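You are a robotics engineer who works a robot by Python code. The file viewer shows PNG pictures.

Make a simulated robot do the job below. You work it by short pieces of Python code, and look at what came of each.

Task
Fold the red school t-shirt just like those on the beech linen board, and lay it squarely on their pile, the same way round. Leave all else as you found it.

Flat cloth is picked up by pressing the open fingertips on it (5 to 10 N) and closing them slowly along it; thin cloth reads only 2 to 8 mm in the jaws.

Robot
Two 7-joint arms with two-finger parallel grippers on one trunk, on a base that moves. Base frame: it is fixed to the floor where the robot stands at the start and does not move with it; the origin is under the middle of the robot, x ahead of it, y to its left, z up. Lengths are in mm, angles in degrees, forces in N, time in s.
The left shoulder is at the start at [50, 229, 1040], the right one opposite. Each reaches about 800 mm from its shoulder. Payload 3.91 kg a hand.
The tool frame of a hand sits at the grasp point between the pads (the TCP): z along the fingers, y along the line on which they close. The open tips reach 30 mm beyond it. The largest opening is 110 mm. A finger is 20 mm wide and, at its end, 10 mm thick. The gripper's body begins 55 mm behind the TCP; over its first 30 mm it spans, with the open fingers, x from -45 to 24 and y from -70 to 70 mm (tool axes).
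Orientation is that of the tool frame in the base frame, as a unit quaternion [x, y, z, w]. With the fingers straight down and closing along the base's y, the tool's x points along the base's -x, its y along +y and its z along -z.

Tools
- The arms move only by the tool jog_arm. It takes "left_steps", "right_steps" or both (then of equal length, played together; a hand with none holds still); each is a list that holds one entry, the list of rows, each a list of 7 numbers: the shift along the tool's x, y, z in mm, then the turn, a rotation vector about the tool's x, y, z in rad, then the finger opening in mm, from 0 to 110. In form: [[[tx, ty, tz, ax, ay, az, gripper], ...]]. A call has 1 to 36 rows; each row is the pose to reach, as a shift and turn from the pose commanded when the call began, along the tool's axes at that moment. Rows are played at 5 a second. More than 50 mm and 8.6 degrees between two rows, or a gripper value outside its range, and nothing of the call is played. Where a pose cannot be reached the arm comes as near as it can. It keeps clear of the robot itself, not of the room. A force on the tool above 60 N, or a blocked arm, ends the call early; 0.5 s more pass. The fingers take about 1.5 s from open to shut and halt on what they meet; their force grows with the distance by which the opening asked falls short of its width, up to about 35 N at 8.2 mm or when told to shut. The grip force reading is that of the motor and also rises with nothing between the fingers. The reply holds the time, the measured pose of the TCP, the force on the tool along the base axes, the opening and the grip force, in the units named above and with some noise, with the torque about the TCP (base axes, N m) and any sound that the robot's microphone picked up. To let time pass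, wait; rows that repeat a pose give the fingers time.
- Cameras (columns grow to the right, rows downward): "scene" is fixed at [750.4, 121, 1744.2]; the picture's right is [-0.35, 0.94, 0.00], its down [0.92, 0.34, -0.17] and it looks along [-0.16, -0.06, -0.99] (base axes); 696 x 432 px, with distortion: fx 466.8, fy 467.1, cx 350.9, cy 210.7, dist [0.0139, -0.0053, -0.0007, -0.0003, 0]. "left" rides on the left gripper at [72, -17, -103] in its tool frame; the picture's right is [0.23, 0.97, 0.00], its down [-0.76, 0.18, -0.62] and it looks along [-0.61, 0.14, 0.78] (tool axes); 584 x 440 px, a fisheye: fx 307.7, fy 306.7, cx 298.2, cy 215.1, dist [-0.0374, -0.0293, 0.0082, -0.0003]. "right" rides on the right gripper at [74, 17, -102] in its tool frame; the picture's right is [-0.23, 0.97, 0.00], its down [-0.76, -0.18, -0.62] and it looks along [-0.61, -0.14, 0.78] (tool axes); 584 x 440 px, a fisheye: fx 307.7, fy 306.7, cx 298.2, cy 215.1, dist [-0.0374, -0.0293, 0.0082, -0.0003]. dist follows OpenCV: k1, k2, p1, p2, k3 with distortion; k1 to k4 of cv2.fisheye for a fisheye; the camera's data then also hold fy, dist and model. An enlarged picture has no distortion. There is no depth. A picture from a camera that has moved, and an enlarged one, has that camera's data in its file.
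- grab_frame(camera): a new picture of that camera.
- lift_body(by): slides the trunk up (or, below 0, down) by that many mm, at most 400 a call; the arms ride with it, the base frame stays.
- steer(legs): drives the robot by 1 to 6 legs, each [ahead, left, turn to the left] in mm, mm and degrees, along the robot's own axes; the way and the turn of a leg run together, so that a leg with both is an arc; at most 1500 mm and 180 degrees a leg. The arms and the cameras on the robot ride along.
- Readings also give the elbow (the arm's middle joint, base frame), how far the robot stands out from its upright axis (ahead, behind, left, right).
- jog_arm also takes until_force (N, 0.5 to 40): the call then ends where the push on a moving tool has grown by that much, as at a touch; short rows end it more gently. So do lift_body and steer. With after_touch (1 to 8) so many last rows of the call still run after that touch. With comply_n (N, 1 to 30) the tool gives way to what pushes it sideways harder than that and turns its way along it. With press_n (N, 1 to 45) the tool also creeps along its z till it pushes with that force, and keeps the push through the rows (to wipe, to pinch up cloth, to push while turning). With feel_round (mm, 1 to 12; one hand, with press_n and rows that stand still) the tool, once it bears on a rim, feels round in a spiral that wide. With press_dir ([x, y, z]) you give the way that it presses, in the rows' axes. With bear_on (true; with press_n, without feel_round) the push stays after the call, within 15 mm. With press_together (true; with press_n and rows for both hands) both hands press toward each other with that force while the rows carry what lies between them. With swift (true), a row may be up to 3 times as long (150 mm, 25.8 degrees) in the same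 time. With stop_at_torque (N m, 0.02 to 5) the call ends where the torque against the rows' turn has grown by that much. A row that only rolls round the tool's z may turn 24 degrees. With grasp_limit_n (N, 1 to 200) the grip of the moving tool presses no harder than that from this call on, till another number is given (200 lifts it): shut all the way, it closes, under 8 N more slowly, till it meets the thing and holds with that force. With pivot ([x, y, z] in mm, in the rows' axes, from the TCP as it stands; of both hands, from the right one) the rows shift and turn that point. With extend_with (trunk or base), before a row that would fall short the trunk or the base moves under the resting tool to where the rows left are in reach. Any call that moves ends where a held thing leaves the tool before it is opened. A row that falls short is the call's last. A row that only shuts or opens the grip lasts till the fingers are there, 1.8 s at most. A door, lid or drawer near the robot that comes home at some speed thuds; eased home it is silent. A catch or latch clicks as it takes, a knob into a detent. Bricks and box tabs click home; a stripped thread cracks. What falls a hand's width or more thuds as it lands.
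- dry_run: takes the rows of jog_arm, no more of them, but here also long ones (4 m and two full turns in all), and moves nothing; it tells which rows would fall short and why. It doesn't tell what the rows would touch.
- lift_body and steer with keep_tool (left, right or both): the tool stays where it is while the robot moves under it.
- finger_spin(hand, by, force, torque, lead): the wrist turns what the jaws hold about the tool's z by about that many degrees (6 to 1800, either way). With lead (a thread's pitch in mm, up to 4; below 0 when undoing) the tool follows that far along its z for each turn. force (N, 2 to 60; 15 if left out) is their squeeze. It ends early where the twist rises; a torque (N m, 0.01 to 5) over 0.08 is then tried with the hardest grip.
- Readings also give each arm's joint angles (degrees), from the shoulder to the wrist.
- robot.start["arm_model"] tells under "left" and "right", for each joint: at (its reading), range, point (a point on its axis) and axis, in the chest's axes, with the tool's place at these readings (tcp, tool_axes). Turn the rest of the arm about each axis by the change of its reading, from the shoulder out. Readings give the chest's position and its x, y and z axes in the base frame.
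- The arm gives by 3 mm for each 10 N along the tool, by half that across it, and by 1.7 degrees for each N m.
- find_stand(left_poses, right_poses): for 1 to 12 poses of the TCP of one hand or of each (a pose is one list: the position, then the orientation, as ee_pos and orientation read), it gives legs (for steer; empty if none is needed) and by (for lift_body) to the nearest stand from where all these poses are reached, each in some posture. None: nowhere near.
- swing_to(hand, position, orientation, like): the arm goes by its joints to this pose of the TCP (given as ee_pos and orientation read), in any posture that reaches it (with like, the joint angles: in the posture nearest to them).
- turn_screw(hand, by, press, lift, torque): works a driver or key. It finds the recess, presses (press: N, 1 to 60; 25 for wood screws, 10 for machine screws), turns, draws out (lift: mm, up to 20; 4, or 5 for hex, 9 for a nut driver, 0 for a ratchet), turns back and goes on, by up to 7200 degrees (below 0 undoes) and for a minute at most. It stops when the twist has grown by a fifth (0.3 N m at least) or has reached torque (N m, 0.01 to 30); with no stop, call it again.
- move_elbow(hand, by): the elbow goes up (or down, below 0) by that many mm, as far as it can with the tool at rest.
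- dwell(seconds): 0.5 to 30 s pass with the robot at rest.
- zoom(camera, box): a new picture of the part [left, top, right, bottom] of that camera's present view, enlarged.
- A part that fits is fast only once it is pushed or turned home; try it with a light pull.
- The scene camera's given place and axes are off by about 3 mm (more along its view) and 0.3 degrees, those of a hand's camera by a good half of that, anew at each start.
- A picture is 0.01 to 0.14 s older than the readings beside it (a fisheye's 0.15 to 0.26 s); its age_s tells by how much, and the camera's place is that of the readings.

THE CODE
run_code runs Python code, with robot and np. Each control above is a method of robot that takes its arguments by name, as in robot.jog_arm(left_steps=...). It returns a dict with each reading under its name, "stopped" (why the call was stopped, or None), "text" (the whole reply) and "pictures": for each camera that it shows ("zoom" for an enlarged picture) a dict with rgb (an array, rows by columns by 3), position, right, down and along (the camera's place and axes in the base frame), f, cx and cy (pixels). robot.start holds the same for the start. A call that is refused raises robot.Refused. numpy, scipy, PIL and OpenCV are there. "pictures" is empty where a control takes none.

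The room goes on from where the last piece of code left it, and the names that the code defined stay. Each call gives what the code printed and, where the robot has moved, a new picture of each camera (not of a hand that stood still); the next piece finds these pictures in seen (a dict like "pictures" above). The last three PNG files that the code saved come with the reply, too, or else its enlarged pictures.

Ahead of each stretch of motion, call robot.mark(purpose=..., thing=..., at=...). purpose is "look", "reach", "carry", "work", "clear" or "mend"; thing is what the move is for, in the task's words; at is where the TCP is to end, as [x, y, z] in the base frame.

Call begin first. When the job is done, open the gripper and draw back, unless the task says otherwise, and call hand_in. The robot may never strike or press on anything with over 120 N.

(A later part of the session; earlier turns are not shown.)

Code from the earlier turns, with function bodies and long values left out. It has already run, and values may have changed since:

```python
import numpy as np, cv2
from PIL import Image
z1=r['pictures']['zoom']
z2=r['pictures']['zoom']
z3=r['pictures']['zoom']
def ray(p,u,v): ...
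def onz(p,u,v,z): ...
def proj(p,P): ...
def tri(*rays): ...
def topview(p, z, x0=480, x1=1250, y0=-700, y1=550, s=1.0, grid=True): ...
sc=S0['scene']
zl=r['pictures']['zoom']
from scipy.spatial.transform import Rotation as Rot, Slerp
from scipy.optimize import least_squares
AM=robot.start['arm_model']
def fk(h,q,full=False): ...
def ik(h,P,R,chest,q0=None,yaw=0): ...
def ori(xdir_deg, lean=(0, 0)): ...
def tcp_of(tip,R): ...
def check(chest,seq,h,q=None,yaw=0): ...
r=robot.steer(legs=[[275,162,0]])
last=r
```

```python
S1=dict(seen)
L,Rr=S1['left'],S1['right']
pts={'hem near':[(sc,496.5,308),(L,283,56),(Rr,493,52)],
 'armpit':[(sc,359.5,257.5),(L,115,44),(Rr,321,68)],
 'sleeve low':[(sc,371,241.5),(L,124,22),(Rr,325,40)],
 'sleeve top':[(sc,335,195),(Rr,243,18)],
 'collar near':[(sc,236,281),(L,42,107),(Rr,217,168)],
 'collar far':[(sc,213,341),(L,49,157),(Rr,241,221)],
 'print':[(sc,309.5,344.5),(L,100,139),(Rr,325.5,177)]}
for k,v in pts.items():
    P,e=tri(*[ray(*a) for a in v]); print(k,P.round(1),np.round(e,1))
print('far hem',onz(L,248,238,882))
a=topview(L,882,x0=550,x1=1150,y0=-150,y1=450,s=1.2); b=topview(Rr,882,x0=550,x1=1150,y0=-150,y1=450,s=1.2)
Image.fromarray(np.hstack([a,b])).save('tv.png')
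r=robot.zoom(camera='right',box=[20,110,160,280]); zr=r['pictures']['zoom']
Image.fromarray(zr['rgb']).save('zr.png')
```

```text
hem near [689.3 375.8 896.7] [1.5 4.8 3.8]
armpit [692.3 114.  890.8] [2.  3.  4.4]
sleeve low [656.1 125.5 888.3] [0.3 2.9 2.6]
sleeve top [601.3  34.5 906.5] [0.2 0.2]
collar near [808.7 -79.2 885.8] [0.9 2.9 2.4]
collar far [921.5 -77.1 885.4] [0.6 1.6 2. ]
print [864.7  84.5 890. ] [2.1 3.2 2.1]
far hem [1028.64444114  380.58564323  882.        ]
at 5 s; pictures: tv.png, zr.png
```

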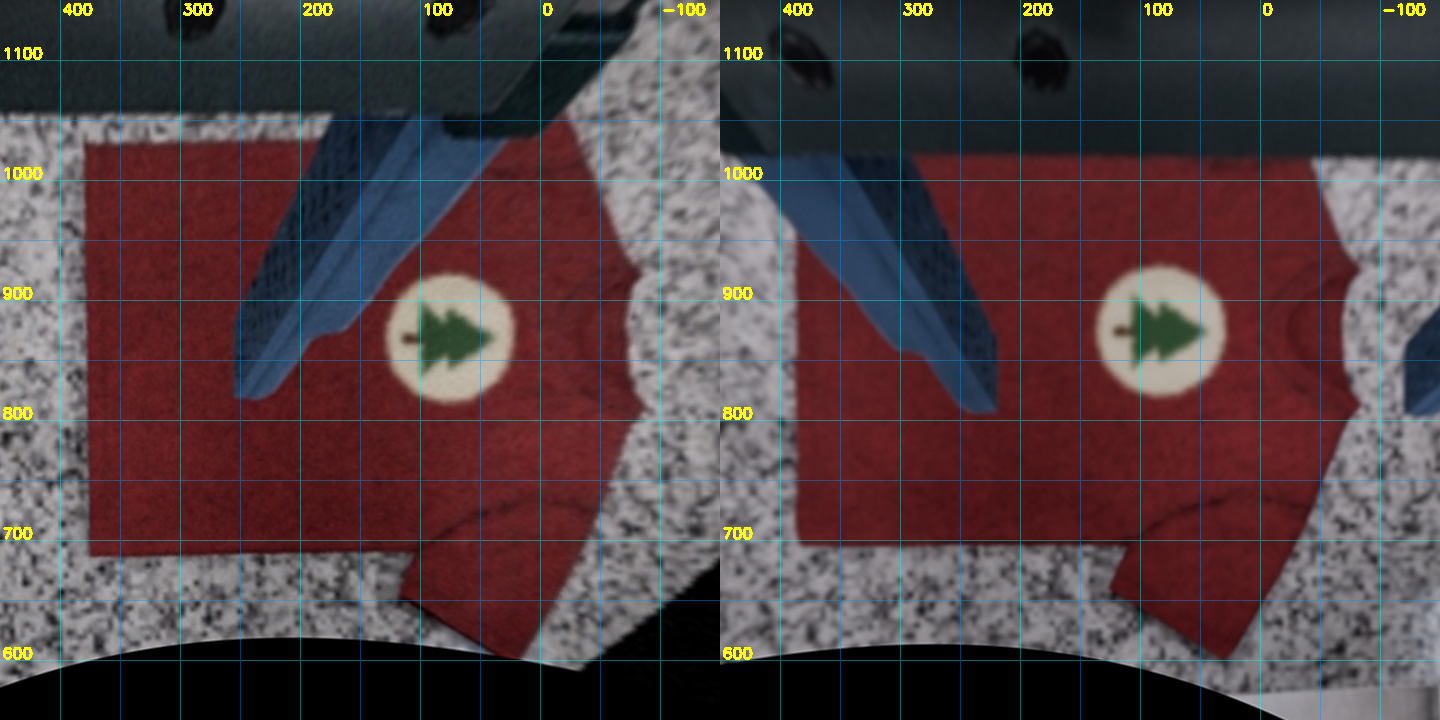

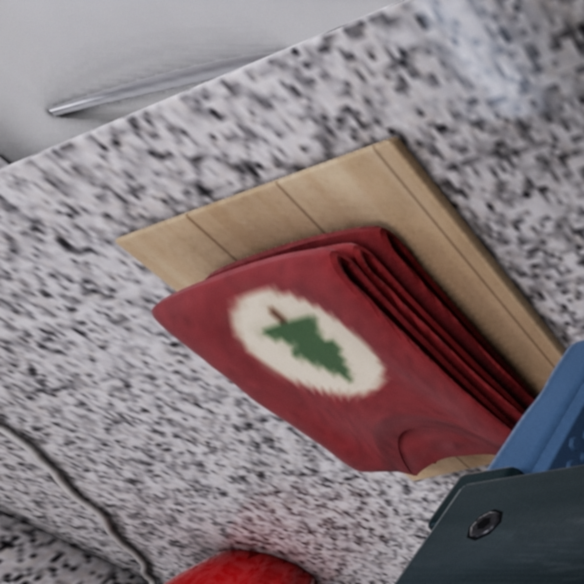

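```python
CMD={}
def sync(r,hands=('left','right')):
    for h in hands:
        CMD[h]=(np.array(r[h+'_ee_pos'],float),Rot.from_quat(r[h+'_orientation']).as_matrix(),CMD[h][2] if h in CMD else 110.)
sync(last)
def tip_of(h,r=None):
    if r is None: P,R,_=CMD[h]
    else: P=np.array(r[h+'_ee_pos']);R=Rot.from_quat(r[h+'_orientation']).as_matrix()
    return P+30*R[:,2]
def rows_of(h,poses):
    P0,R0,_=CMD[h]; out=[]
    for tip,R,g in poses:
        d=R0.T@(tcp_of(tip,R)-P0); a=Rot.from_matrix(R0.T@R).as_rotvec()
        out.append([float(v) for v in np.r_[d,a,g]])
    return out
def seg(a,b,n,ease=False):
    sl=Slerp([0,1],Rot.from_matrix([a[1],b[1]])); out=[]
    for i in range(1,n+1):
        t=i/n
        if ease: t=0.5*t+0.5*(t*t*(3-2*t))
        out.append((np.array(a[0],float)*(1-t)+np.array(b[0],float)*t,sl(t).as_matrix(),a[2]*(1-t)+b[2]*t))
    return out
def cur(h): return (tip_of(h),CMD[h][1],CMD[h][2])
def show(r):
    print('t',r['t'],'stopped',r['stopped'])
    for h in ('left','right'):
        print(h,'tip',tip_of(h,r).round(1),'F',r[h+'_ft_force'],'gap',r[h+'_finger_gap'],'gf',r[h+'_grip_force'],'q',np.round(r[h+'_joint angles']))
def go(left=None,right=None,dry=False,**kw):
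    global last
    a={}
    if left: a['left_steps']=[rows_of('left',left)]
    if right: a['right_steps']=[rows_of('right',right)]
    if dry:
        r=robot.dry_run(**a); print(r['text']); return r
    r=robot.jog_arm(**a,**kw); last=r
    for h,ps in (('left',left),('right',right)):
        if ps:
            tip,R,g=ps[-1]; CMD[h]=(tcp_of(tip,R),R,g)
            if r['stopped'] or kw.get('press_n') or kw.get('until_force') or np.linalg.norm(CMD[h][0]-np.array(r[h+'_ee_pos']))>6: sync(r,(h,))
    show(r); return r
YAW=0.8
RL=ori(-90+YAW); RR=ori(90+YAW)
pl=seg(cur('left'),((767,360,905),RL,50),14,True)
pr=seg(cur('right'),((773,-36,905),RR,50),14,True)
# keep the last part of the way nearly vertical
def bow(ps,a):
    n=len(ps); out=[]
    for i,(p,R,g) in enumerate(ps):
        t=(a[2]-p[2])/(a[2]-ps[-1][0][2]); s=1-(1-t)**2
        q=p.copy(); q[:2]=a[:2]+(ps[-1][0][:2]-a[:2])*s; out.append((q,R,g))
    return out
pl=bow(pl,tip_of('left')); pr=bow(pr,tip_of('right'))
go(pl,pr,dry=True)
robot.mark(purpose="reach",thing="red school t-shirt, near fold line",at=[767,360,935])
r=go(pl,pr)
```

```text
every row is in reach
t 8.2 stopped None
left tip [767.4 360.  905. ] F [-0.2, 0.1, -0.2] gap 49.7 gf 0.1 q [ 106.   36. -125.   93.  -77.   64.  -39.]
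right tip [773.  -35.8 905.2] F [0.1, -0.1, 0.3] gap 49.2 gf 0.1 q [ 100.   38. -116.   91.  -82.   70.  -40.]
at 8 s; pictures: scene, right, left
```

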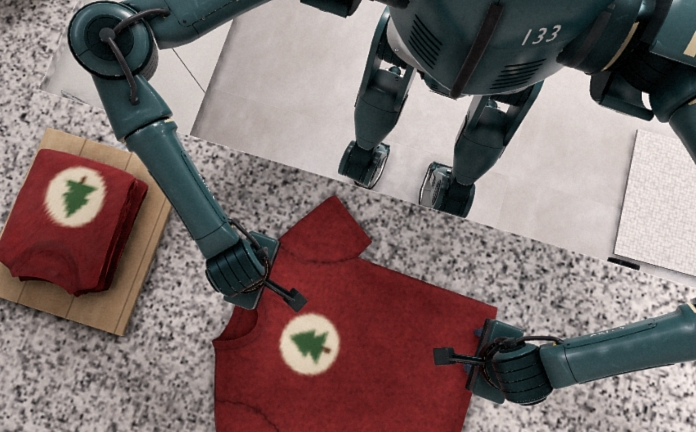

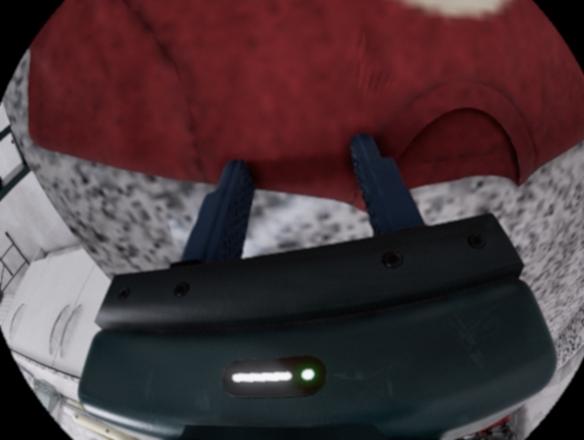

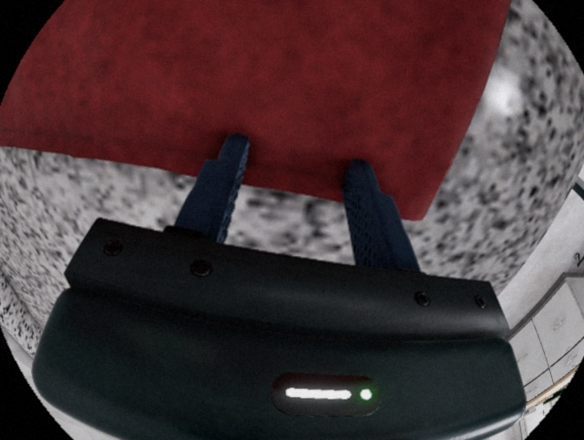

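```python
S2=dict(seen)
for z in [885,890,895,900]:
    print(z,'hem corner',onz(S2['left'],421,220,z).round(0),'hem',onz(S2['left'],100,160,z).round(0),'collar',onz(S2['right'],362,211,z).round(0),onz(S2['right'],520,185,z).round(0),'sleeve',onz(S2['right'],30,143,z).round(0))
print(tri(ray(S2['left'],421,220),ray(S1['left'],283,56)),tri(ray(S2['left'],421,220),ray(sc,496.5,308)))
print(tri(ray(S2['right'],520,185),ray(sc,213,341)))
```

```text
885 hem corner [673. 390. 885.] hem [894. 392. 885.] collar [804. -87. 885.] [929. -88. 885.] sleeve [577.  31. 885.]
890 hem corner [677. 386. 890.] hem [891. 389. 890.] collar [803. -83. 890.] [925. -84. 890.] sleeve [584.  32. 890.]
895 hem corner [680. 383. 895.] hem [887. 386. 895.] collar [803. -79. 895.] [920. -80. 895.] sleeve [591.  32. 895.]
900 hem corner [684. 380. 900.] hem [883. 382. 900.] collar [802. -75. 900.] [915. -76. 900.] sleeve [598.  32. 900.]
(array([684.61368999, 377.44870755, 901.70856832]), [1.4241383226979658, 1.4241383226979405]) (array([691.99197875, 371.38692556, 911.17611918]), [1.0202506547218482, 1.0202506547218804])
(array([917.07518231, -75.19888303, 899.24811263]), [1.6337089002412566, 1.633708900241076])
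at 8 s; pictures: none, as the robot has not moved
```

```python
for z in [898,901]:
  print(z)
  for k,v in pts.items():
    print('  ',k,[onz(*a,z).round(0)[:2] for a in v])
  print('   far hem',onz(L,248,238,z).round(0))
for n,a,b in [('top fold corner',(361,112),(332,252)),('far-right fold',(118,38),(153,311)),('bottom fold',(393,125),(382,228)),('board',(486,87),(394,139)),('neck front',(135,298),(400,440))]:
    P,e=tri(ray(z3,*a),ray(zr,*b)); print(n,P.round(0),np.round(e,1))
```

```text
898
   hem near [array([691., 374.]), array([684., 376.]), array([693., 376.])]
   armpit [array([692., 116.]), array([688., 120.]), array([695., 112.])]
   sleeve low [array([657., 125.]), array([652., 132.]), array([658., 125.])]
   sleeve top [array([600.,  33.]), array([601.,  33.])]
   collar near [array([808., -77.]), array([800., -65.]), array([805., -73.])]
   collar far [array([918., -74.]), array([911., -62.]), array([914., -73.])]
   print [array([865.,  86.]), array([857.,  90.]), array([862.,  84.])]
   far hem [1013.  381.  898.]
901
   hem near [array([691., 373.]), array([684., 376.]), array([692., 374.])]
   armpit [array([692., 116.]), array([688., 121.]), array([694., 112.])]
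   sleeve low [array([658., 125.]), array([652., 133.]), array([657., 125.])]
   sleeve top [array([600.,  34.]), array([601.,  34.])]
   collar near [array([808., -76.]), array([799., -62.]), array([804., -72.])]
   collar far [array([918., -74.]), array([909., -58.]), array([912., -71.])]
   print [array([865.,  86.]), array([855.,  92.]), array([860.,  84.])]
   far hem [1011.  381.  901.]
top fold corner [ 703. -297.  949.] [0.7 0.7]
far-right fold [ 714. -480.  944.] [0.6 0.6]
bottom fold [ 704. -291.  909.] [1.9 1.9]
board [ 652. -249.  889.] [1.4 1.4]
neck front [ 869. -376.  962.] [0.2 0.2]
at 8 s; pictures: none, as the robot has not moved
```

```python
robot.mark(purpose="reach",thing="red school t-shirt, near fold line",at=[763,360,920])
tl=(np.array([763,360,904.]),RL,50); tr=(np.array([769,-35,904.]),RR,50)
r=go([tl]*6,[tr]*6,press_n=7)
print(r['text'])
```

```text
t 9.6 stopped None
left tip [763.7 359.9 901.2] F [0.3, 0.6, 6.4] gap 49.7 gf 0.1 q [ 105.   36. -125.   94.  -78.   64.  -38.]
right tip [769.9 -35.  902.6] F [0.0, -0.4, 7.7] gap 49.2 gf 0.4 q [ 100.   38. -116.   93.  -83.   69.  -39.]
t: 9.6
left_ee_pos: [763.7, 360.0, 931.2]
left_orientation: [0.712, -0.702, 0.002, 0.001]
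left_ft_force: [0.3, 0.6, 6.4]
left_mean force: [0.39, 0.28, 6.4]
left_ft_torque: [0.04, 0.08, 0.0]
left_finger_gap: 49.7
left_grip_force: 0.1
left_joint angles: [105.4, 36.0, -124.9, 93.7, -77.9, 63.9, -38.1]
left_elbow: [579.1, 559.9, 1248.0]
right_ee_pos: [769.6, -35.0, 932.6]
right_orientation: [0.702, 0.712, 0.003, 0.003]
right_ft_force: [0.0, -0.4, 7.7]
right_mean force: [0.77, -0.34, 6.76]
right_ft_torque: [0.02, -0.05, 0.0]
right_finger_gap: 49.2
right_grip_force: 0.4
right_joint angles: [99.8, 38.0, -116.3, 92.6, -83.1, 69.3, -39.1]
right_elbow: [578.0, -243.0, 1224.9]
left joints allow a turn about the tool's z of: [130.0, -210.0]
right joints allow a turn about the tool's z of: [220.0, -130.0]
trunk travel left (down, up): [-410.0, 93.0]
robot x, y, heading: [276.0, 163.4, 0.0]
stands out: [550.0, 300.0, 470.0, 480.0]
chest position: [273.6, 162.3, 1189.9]
chest axes: [[1.0, 0.0, 0.0011], [0.0, 1.0, -0.0001], [-0.0011, 0.0001, 1.0]]
at 10 s; pictures: scene, right, left
```

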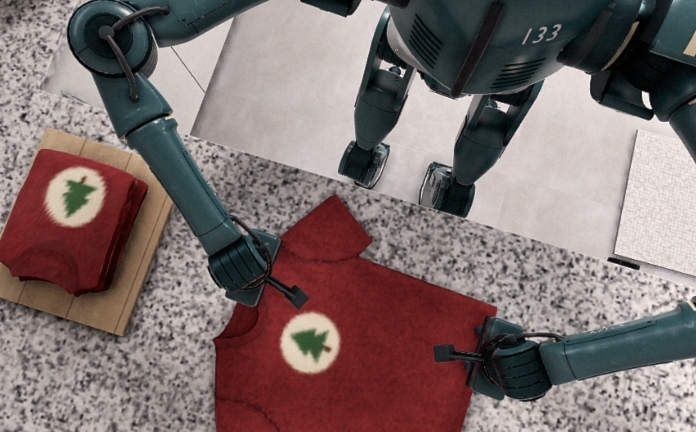

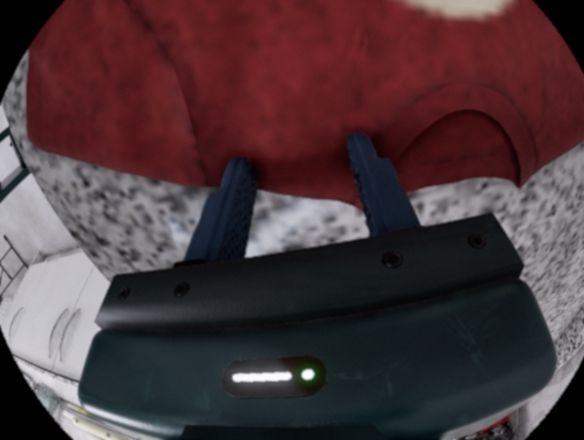

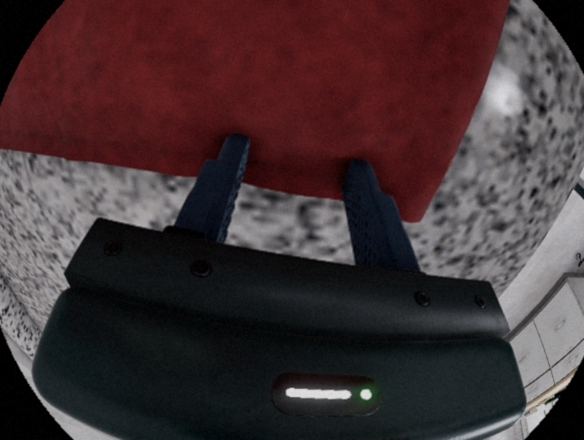

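```python
ZT=902.
robot.mark(purpose="work",thing="red school t-shirt, pinch near fold line",at=[763,360,931])
gs=[46,42,38,34,30,26,22,18,14,8,0,0]
cl,cr=cur('left'),cur('right')
r=go([(cl[0],cl[1],g) for g in gs],[(cr[0],cr[1],g) for g in gs],press_n=7)
r=robot.zoom(camera='left',box=[190,80,410,250])
r=robot.zoom(camera='right',box=[190,80,410,250])
```

```text
t 19.0 stopped None
left tip [763.3 359.6 901.2] F [-0.5, 0.3, 7.2] gap 8.5 gf 3.9 q [ 105.   36. -125.   94.  -78.   64.  -38.]
right tip [769.9 -35.2 902.8] F [0.4, 0.3, 6.9] gap 3.9 gf 35.2 q [ 100.   38. -116.   92.  -83.   70.  -39.]
at 19 s; pictures: scene, right, left, 027_zoom.png, 028_zoom.png
```

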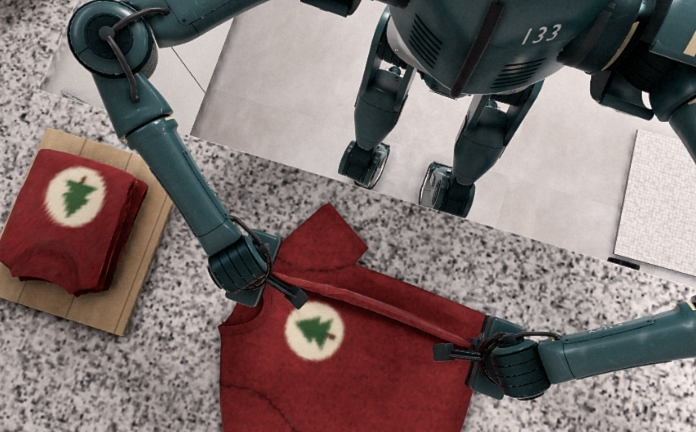

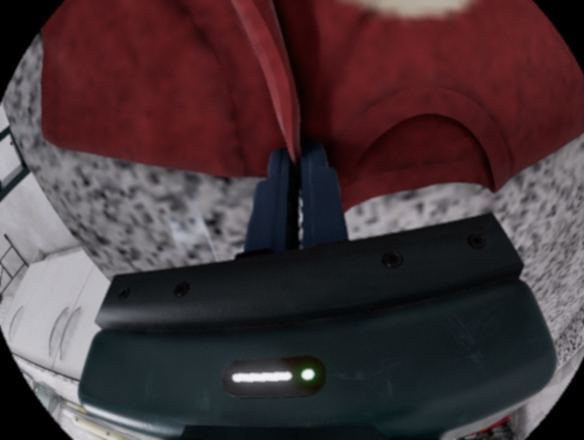

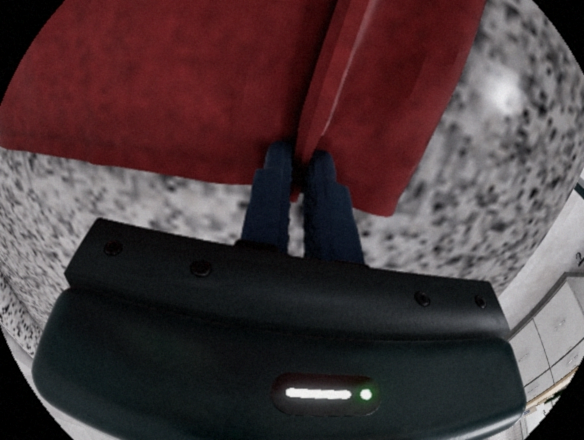

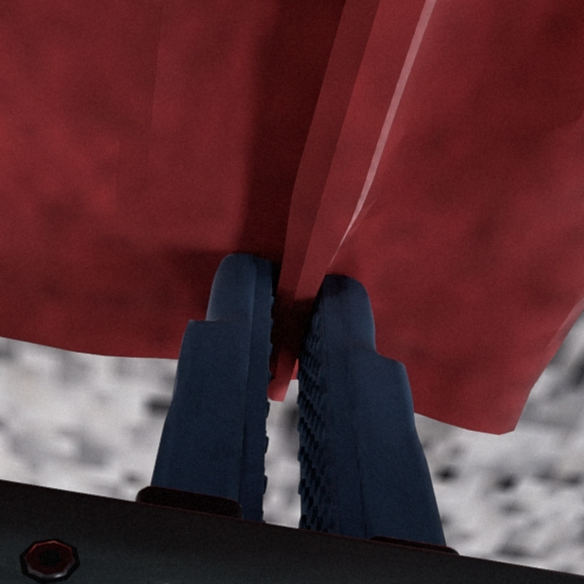

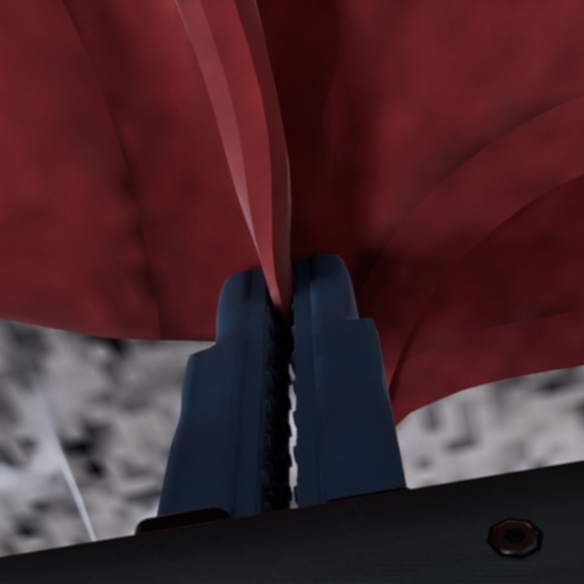

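```python
r=robot.grab_frame(camera='left'); print(r['text'])
r2=robot.zoom(camera='scene',box=[200,180,520,432])
```

```text
taken
at 19 s; pictures: 031_zoom.png
```

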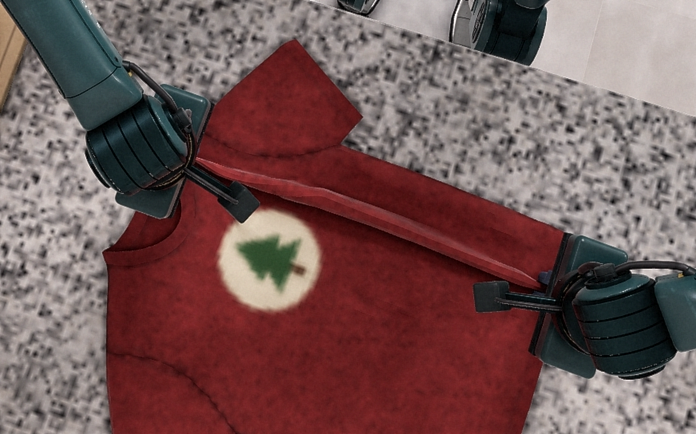

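```python
r=robot.dwell(seconds=0.5); show(r)
```

```text
t 19.5 stopped None
left tip [763.3 359.6 901.2] F [-0.4, 0.3, 7.3] gap 8.5 gf 3.5 q [ 105.   36. -125.   94.  -78.   64.  -38.]
right tip [769.9 -35.2 902.8] F [0.5, 0.3, 6.9] gap 3.9 gf 34.6 q [ 100.   38. -116.   92.  -83.   70.  -39.]
at 20 s; pictures: scene
```

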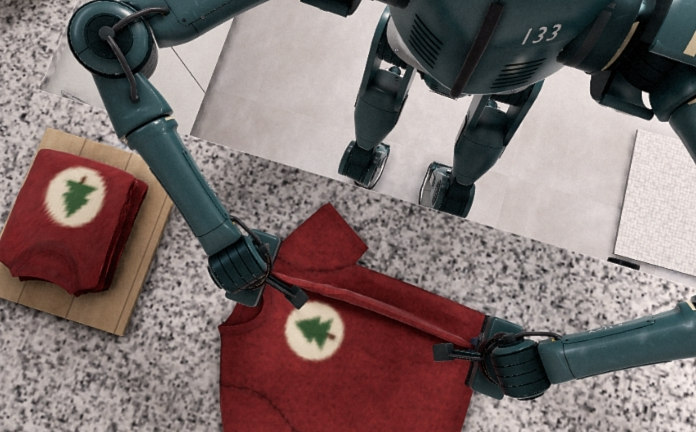

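```python
print(last['text'])
r=robot.jog_arm(left_steps=[[[0,0,0,0,0,0,0],[0,0,0,0,0,0,0]]]); show(r); last=r
```

```text
t: 19.0
left_ee_pos: [763.2, 359.5, 931.2]
left_orientation: [0.713, -0.702, 0.0, -0.002]
left_ft_force: [-0.5, 0.3, 7.2]
left_mean force: [-0.56, -0.34, 7.1]
left_ft_torque: [0.06, 0.01, -0.01]
left_finger_gap: 8.5
left_grip_force: 3.9
left_joint angles: [105.4, 35.8, -124.9, 93.9, -78.3, 64.1, -37.6]
left_elbow: [578.9, 558.9, 1247.8]
right_ee_pos: [769.7, -35.1, 932.8]
right_orientation: [0.702, 0.712, 0.001, 0.003]
right_ft_force: [0.4, 0.3, 6.9]
right_mean force: [0.57, 0.27, 6.88]
right_ft_torque: [0.01, -0.1, 0.0]
right_finger_gap: 3.9
right_grip_force: 35.2
right_joint angles: [99.7, 37.8, -116.3, 92.4, -83.0, 69.6, -39.3]
right_elbow: [578.0, -243.0, 1223.9]
left joints allow a turn about the tool's z of: [130.0, -210.0]
right joints allow a turn about the tool's z of: [220.0, -130.0]
trunk travel left (down, up): [-410.0, 93.0]
robot x, y, heading: [276.0, 163.4, 0.0]
stands out: [550.0, 300.0, 470.0, 480.0]
chest position: [273.5, 162.3, 1190.0]
chest axes: [[1.0, 0.0001, 0.0011], [-0.0001, 1.0, 0.0], [-0.0011, 0.0, 1.0]]
t 20.0 stopped None
left tip [763.3 359.6 901.2] F [-0.4, 0.3, 7.3] gap 8.5 gf 3.6 q [ 105.   36. -125.   94.  -78.   64.  -38.]
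right tip [769.9 -35.2 902.8] F [0.5, 0.3, 6.9] gap 3.9 gf 34.6 q [ 100.   38. -116.   92.  -83.   70.  -39.]
at 20 s; pictures: scene
```

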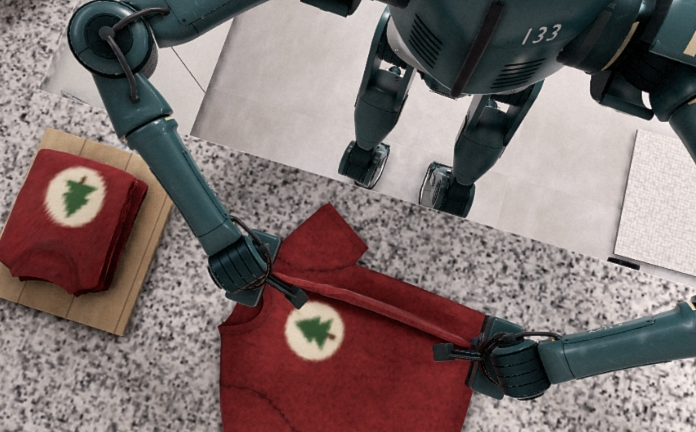

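```python
robot.mark(purpose="mend",thing="red school t-shirt, left pinch not shut",at=[763,360,931])
r=robot.jog_arm(left_steps=[[[0,0,0,0,0,0,13],[0,0,0,0,0,0,0],[0,0,0,0,0,0,0]]]); show(r); last=r
r=robot.zoom(camera='left',box=[190,80,410,250])
```

```text
t 27.6 stopped None
left tip [763.6 359.5 901.8] F [-0.5, -0.6, 1.7] gap 4.8 gf 5.2 q [ 105.   36. -125.   94.  -78.   64.  -38.]
right tip [770.  -35.2 902.8] F [0.2, 0.3, 7.2] gap 3.9 gf 35.3 q [ 100.   38. -116.   92.  -83.   70.  -39.]
at 28 s; pictures: scene, left, 037_zoom.png
```

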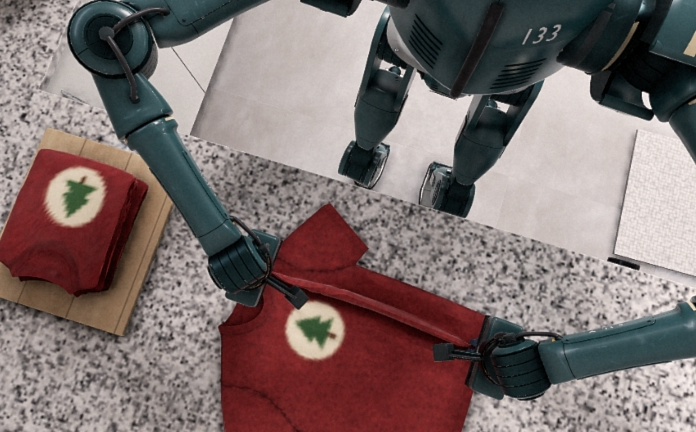

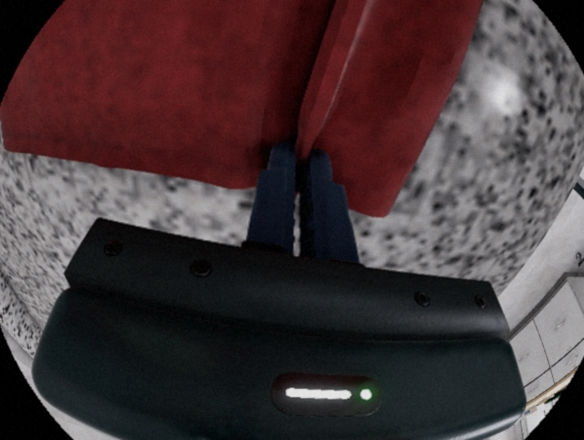

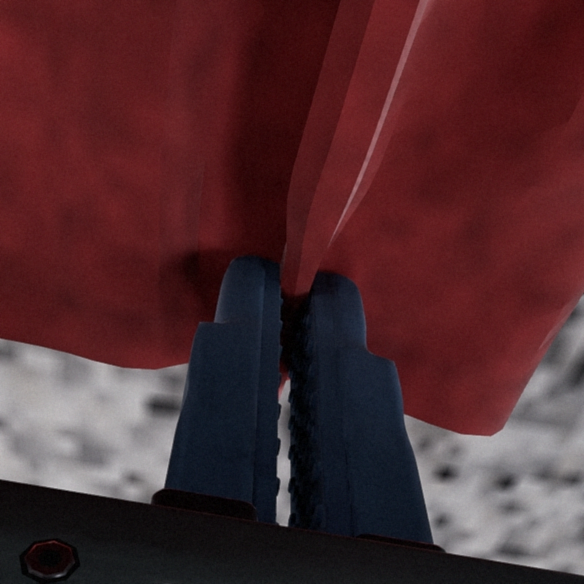

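```python
print(last['text'])
r=robot.dwell(seconds=0.5); show(r)
```

```text
t: 27.6
left_ee_pos: [763.5, 359.5, 931.8]
left_orientation: [0.712, -0.702, 0.001, -0.002]
left_ft_force: [-0.5, -0.6, 1.7]
left_mean force: [0.0, -0.27, 1.24]
left_ft_torque: [-0.01, 0.01, 0.0]
left_finger_gap: 4.8
left_grip_force: 5.2
left_joint angles: [105.4, 35.8, -124.8, 93.9, -78.2, 64.2, -37.7]
left_elbow: [578.9, 558.9, 1247.8]
right_ee_pos: [769.8, -35.1, 932.8]
right_orientation: [0.702, 0.712, 0.001, 0.003]
right_ft_force: [0.2, 0.3, 7.2]
right_mean force: [0.06, 0.11, 7.44]
right_ft_torque: [0.0, -0.07, 0.0]
right_finger_gap: 3.9
right_grip_force: 35.3
right_joint angles: [99.7, 37.9, -116.3, 92.4, -83.0, 69.6, -39.3]
right_elbow: [577.9, -243.0, 1225.1]
left joints allow a turn about the tool's z of: [130.0, -210.0]
trunk travel left (down, up): [-410.0, 93.0]
robot x, y, heading: [276.0, 163.4, 0.0]
stands out: [550.0, 300.0, 470.0, 480.0]
chest position: [273.9, 162.4, 1190.0]
chest axes: [[1.0, 0.0, 0.0007], [0.0, 1.0, -0.0001], [-0.0007, 0.0001, 1.0]]
t 28.1 stopped None
left tip [763.5 359.5 901.8] F [-0.5, -0.5, 1.5] gap 4.8 gf 5.3 q [ 105.   36. -125.   94.  -78.   64.  -38.]
right tip [770.  -35.2 902.8] F [0.2, 0.3, 7.3] gap 3.9 gf 35.5 q [ 100.   38. -116.   92.  -83.   70.  -39.]
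at 28 s; pictures: scene
```

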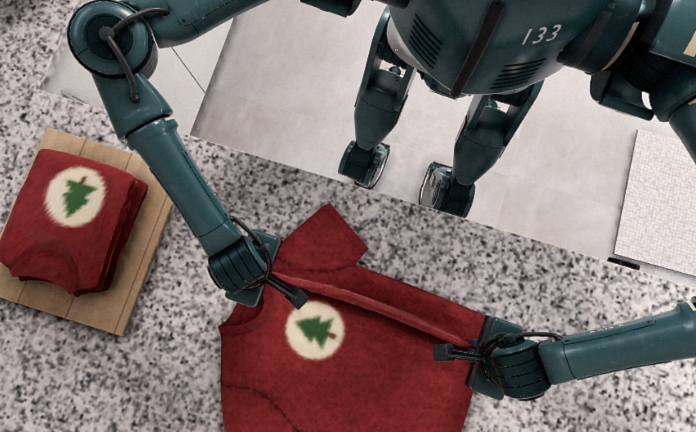

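```python
r=robot.jog_arm(left_steps=[[[0,0,0,0,0,0,0]]],grasp_limit_n=30); show(r); last=r
```

```text
t 28.6 stopped None
left tip [764.  359.6 901.8] F [-0.5, -0.8, 1.9] gap 3.7 gf 34.0 q [ 105.   36. -125.   94.  -78.   64.  -38.]
right tip [770.  -35.2 902.8] F [0.2, 0.2, 7.4] gap 3.9 gf 34.5 q [ 100.   38. -116.   92.  -83.   70.  -39.]
at 29 s; pictures: scene
```

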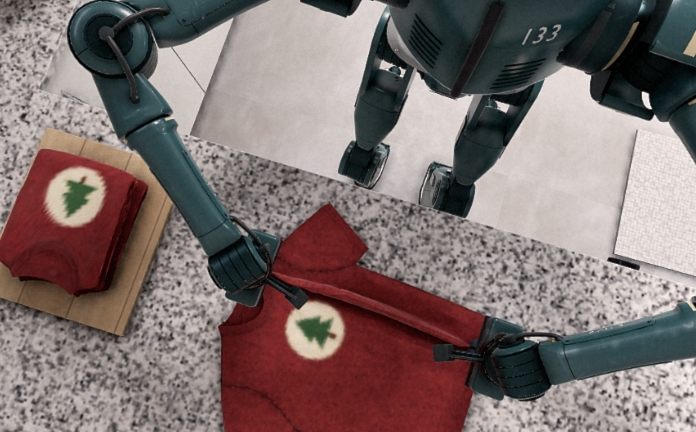

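```python
sync(last); CMD['left']=(CMD['left'][0],CMD['left'][1],0.); CMD['right']=(CMD['right'][0],CMD['right'][1],0.)
def curve(P,n):
    # Bezier through control points
    P=np.array(P,float); out=[]
    for i in range(1,n+1):
        t=i/n; Q=P.copy()
        while len(Q)>1: Q=Q[:-1]*(1-t)+Q[1:]*t
        out.append(Q[0])
    return out
robot.mark(purpose="work",thing="red school t-shirt, fold near side under",at=[860,362,1102])
a=tip_of('left'); b=tip_of('right')
pl=[(p,RL,0) for p in curve([a,a+[15,2,110],[860,362,1072]],14)]
pr=[(p,RR,0) for p in curve([b,b+[15,-2,110],[866,-37,1072]],14)]
r=go(pl,pr)
```

```text
t 32.4 stopped None
left tip [ 859.7  362.5 1067.9] F [-0.1, -0.8, -0.4] gap 3.5 gf 33.8 q [ 112.   25. -115.   61.  -65.   88.  -58.]
right tip [ 865.4  -37.  1066.9] F [0.1, 0.8, -0.2] gap 3.9 gf 34.6 q [ 108.   25. -106.   59.  -71.   91.  -59.]
at 32 s; pictures: scene, right, left
```

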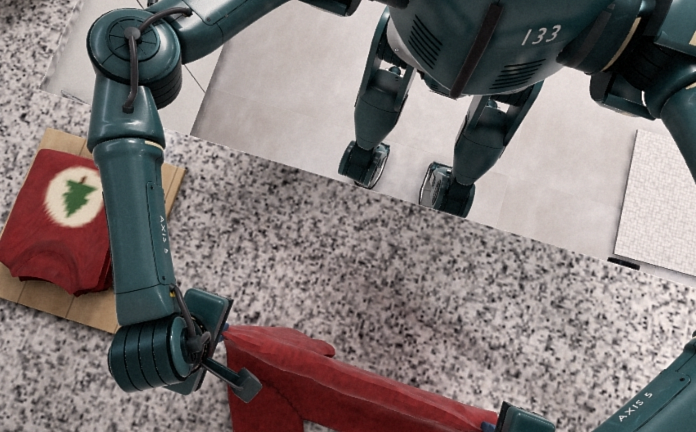

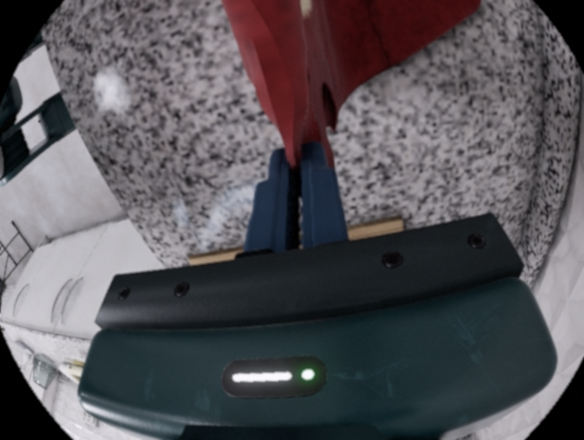

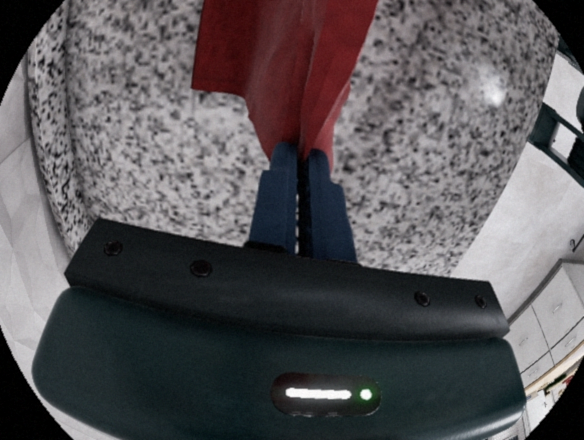

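```python
r=robot.zoom(camera='scene',box=[200,280,520,432])
r=robot.zoom(camera='right',box=[170,0,470,200])
r=robot.zoom(camera='left',box=[150,0,450,200])
```

```text
at 33 s; pictures: 045_zoom.png, 046_zoom.png, 047_zoom.png
```

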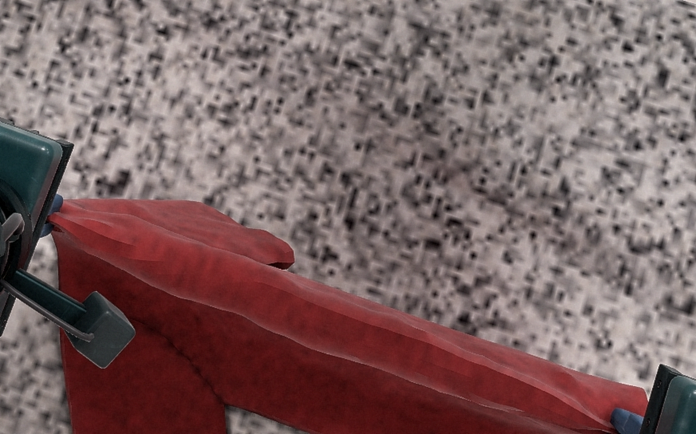

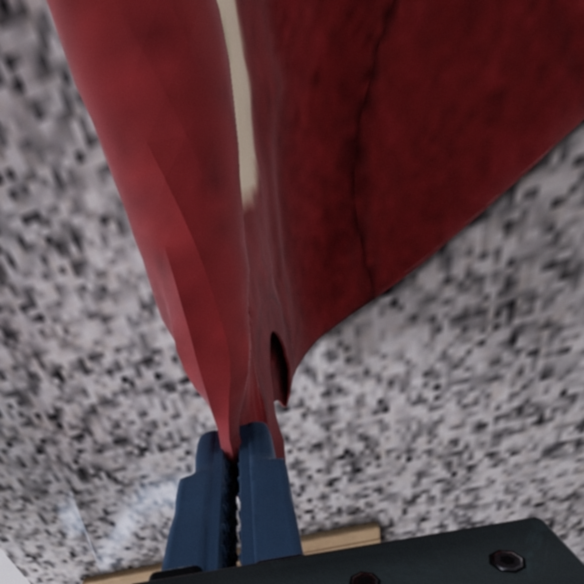

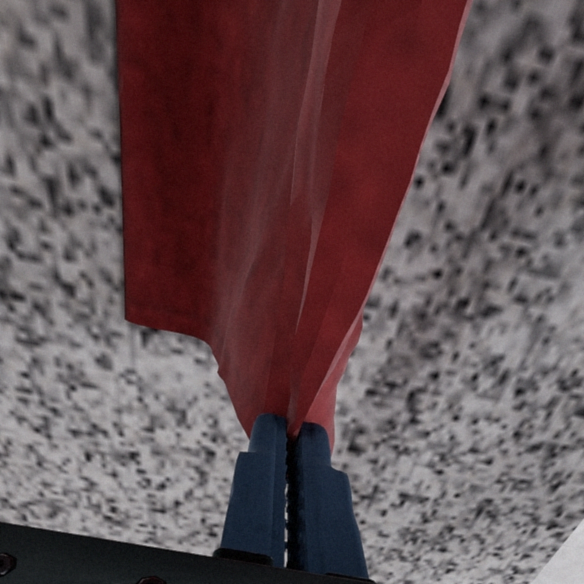

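```python
zs=robot.zoom(camera='scene',box=[200,280,520,432])['pictures']['zoom']
for n,(u,v),zz in [('sleeve corner',(292,262),[930,950,980]),('sleeve bulge',(200,201),[930,950,980,1010]),('side mid',(450,325),[990,1010,1030]),('side hem',(645,390),[990,1010,1030]),('ridge far mid',(350,365),[1060]),('far armpit',(225,407),[902])]:
    print(n,[onz(zs,u,v,z).round(0) for z in zz])
print('far hem',onz(seen['left'],192,88,902))
```

```text
sleeve corner [array([860., 132., 930.]), array([857., 132., 950.]), array([853., 132., 980.])]
sleeve bulge [array([842.,  49., 930.]), array([840.,  51., 950.]), array([837.,  53., 980.]), array([ 833.,   56., 1010.])]
side mid [array([853., 252., 990.]), array([ 850.,  248., 1010.]), array([ 848.,  245., 1030.])]
side hem [array([846., 394., 990.]), array([ 844.,  387., 1010.]), array([ 841.,  380., 1030.])]
ridge far mid [array([ 889.,  188., 1060.])]
far armpit [array([984., 122., 902.])]
far hem [964.54578696 385.51486083 902.        ]
at 33 s; pictures: 048_zoom.png
```

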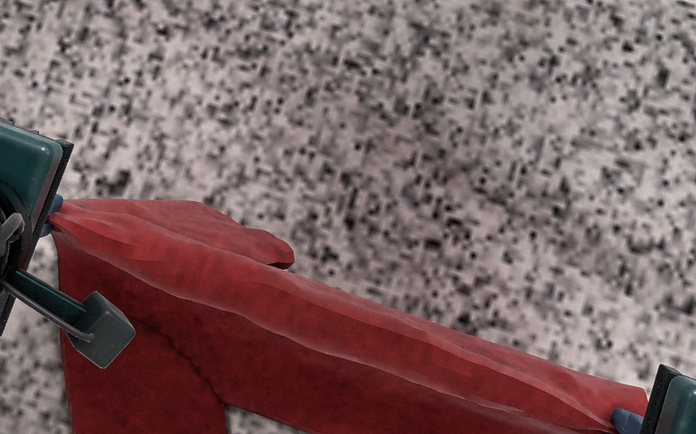

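```python
from scipy.interpolate import PchipInterpolator as PC
def laypath(x0,x1,hs,ts,y0,y1,R0,tilt,n,xd):
    f=PC(ts,hs); out=[]
    for i in range(1,n+1):
        t=i/n
        out.append((np.array([x0+(x1-x0)*t,y0+(y1-y0)*t,ZT+float(f(t))]),ori(xd,(tilt*t**1.3,0)),0))
    return out
sync(last); 
a=tip_of('left'); b=tip_of('right')
hs=[166,130,64,19]; ts=[0,0.40,0.69,1]
pl=laypath(a[0],640,hs,ts,a[1],363,RL,-30,20,-90+YAW)
pr=laypath(b[0],646,hs,ts,b[1],-37.5,RR,-30,20,90+YAW)
r=go(pl,pr,dry=True)
if r['text'].startswith('every row'):
    robot.mark(purpose="work",thing="red school t-shirt, fold near side under",at=[625,363,947])
    r=go(pl,pr)
```

```text
left hand would fall short: row 20 (row 20: joint 4 at its end (1 is at the shoulder); short by 6.0 mm and 1.0 degrees; the last pose is in reach with the trunk moved by 50.0 mm; with extend_with the robot looks for a place from which the rows are in reach)
at 33 s; pictures: scene
```

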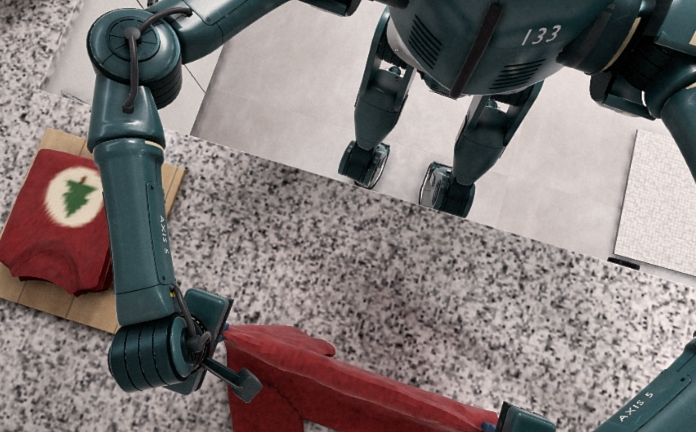

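```python
hs=[166,131,64,16]; ts=[0,0.39,0.69,1]
pl=laypath(a[0],648,hs,ts,a[1],363,RL,-24,20,-90+YAW)
pr=laypath(b[0],654,hs,ts,b[1],-37.5,RR,-24,20,90+YAW)
r=go(pl,pr,dry=True)
if r['text'].startswith('every row'):
    robot.mark(purpose="work",thing="red school t-shirt, fold near side under",at=[636,363,945])
    r=go(pl,pr)
    r=robot.zoom(camera='scene',box=[200,170,540,432])
```

```text
every row is in reach
t 37.3 stopped None
left tip [647.8 362.5 917.9] F [0.6, -1.6, 0.0] gap 3.5 gf 33.6 q [ 105.   56. -125.  140. -128.   69.    4.]
right tip [654.  -37.3 919.1] F [0.7, 1.4, 0.2] gap 3.9 gf 34.8 q [ 104.   55. -124.  139. -126.   69.    1.]
at 37 s; pictures: scene, right, left, 053_zoom.png
```

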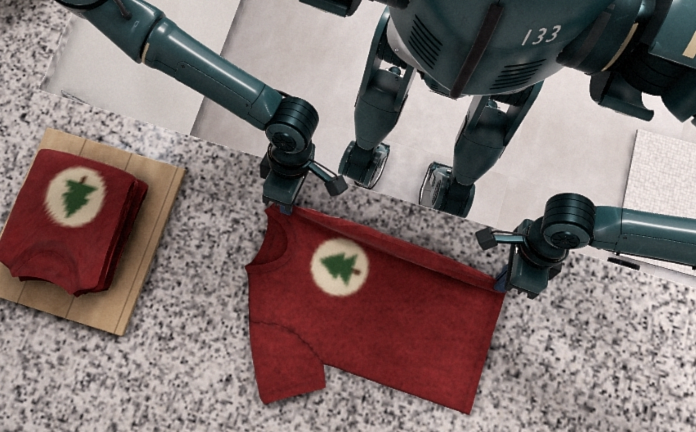

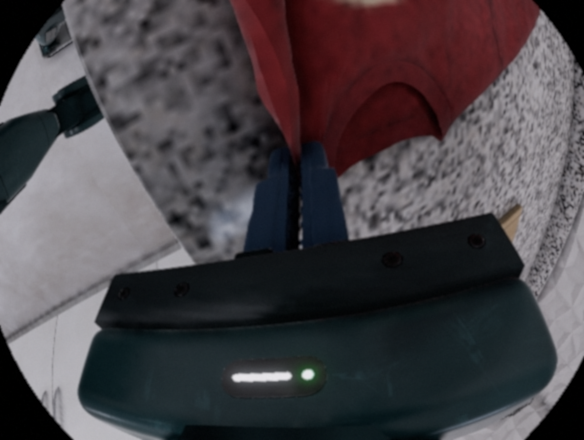

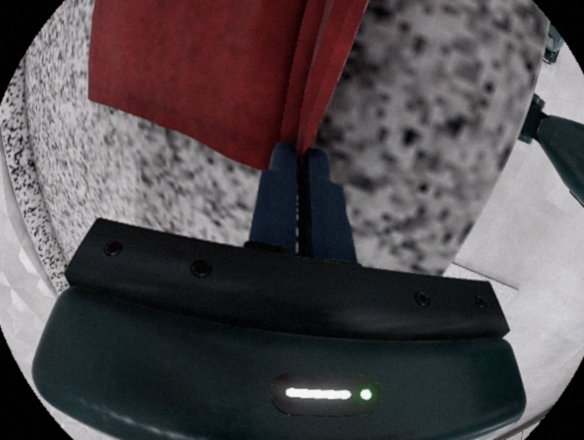

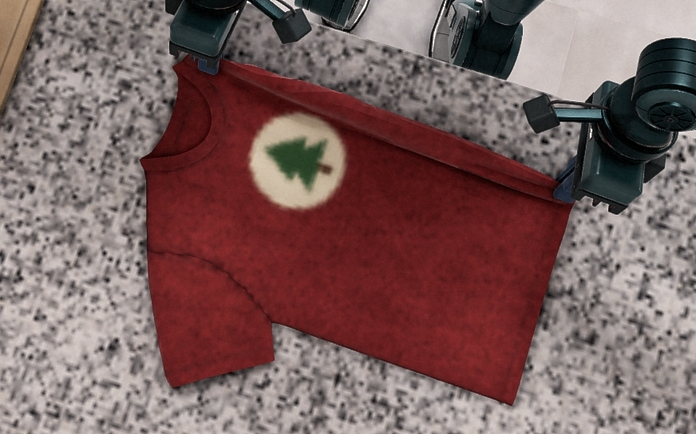

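```python
sync(last)
def release(h,xd,tilt,dx):
    p=tip_of(h); R=CMD[h][1]
    ps=[(p+[0,0,2],R,24)]
    ps+=[(p+[dx*0.4,0,9],ori(xd,(tilt*0.9,0)),30),(p+[dx*0.9,0,22],ori(xd,(tilt*0.7,0)),36),(p+[dx,0,42],ori(xd,(tilt*0.5,0)),44),(p+[dx*0.4,0,65],ori(xd,(tilt*0.3,0)),50),(p+[-dx*0.8,0,80],ori(xd,(tilt*0.15,0)),50)]
    return ps
pl=release('left',-90+YAW,-24,-18); pr=release('right',90+YAW,-24,-18)
r=go(pl,pr,dry=True)
if r['text'].startswith('every row'):
    robot.mark(purpose="clear",thing="red school t-shirt, near fold",at=[660,363,1028])
    r=go(pl,pr)
    zs=robot.zoom(camera='scene',box=[200,170,540,432])['pictures']['zoom']
    Image.fromarray(topview(zs,903,x0=550,x1=1050,y0=-150,y1=450,s=2)).save('shirt_top.png')
```

```text
every row is in reach
t 39.1 stopped None
left tip [662.1 363.5 997.7] F [-0.3, 0.0, -0.1] gap 50.4 gf 0.1 q [ 117.   52. -116.  123.  -82.   77.  -22.]
right tip [668.1 -37.9 998.6] F [0.0, -0.1, 0.1] gap 50.4 gf 0.0 q [ 116.   52. -115.  122.  -81.   77.  -25.]
at 39 s; pictures: scene, right, left, shirt_top.png
```

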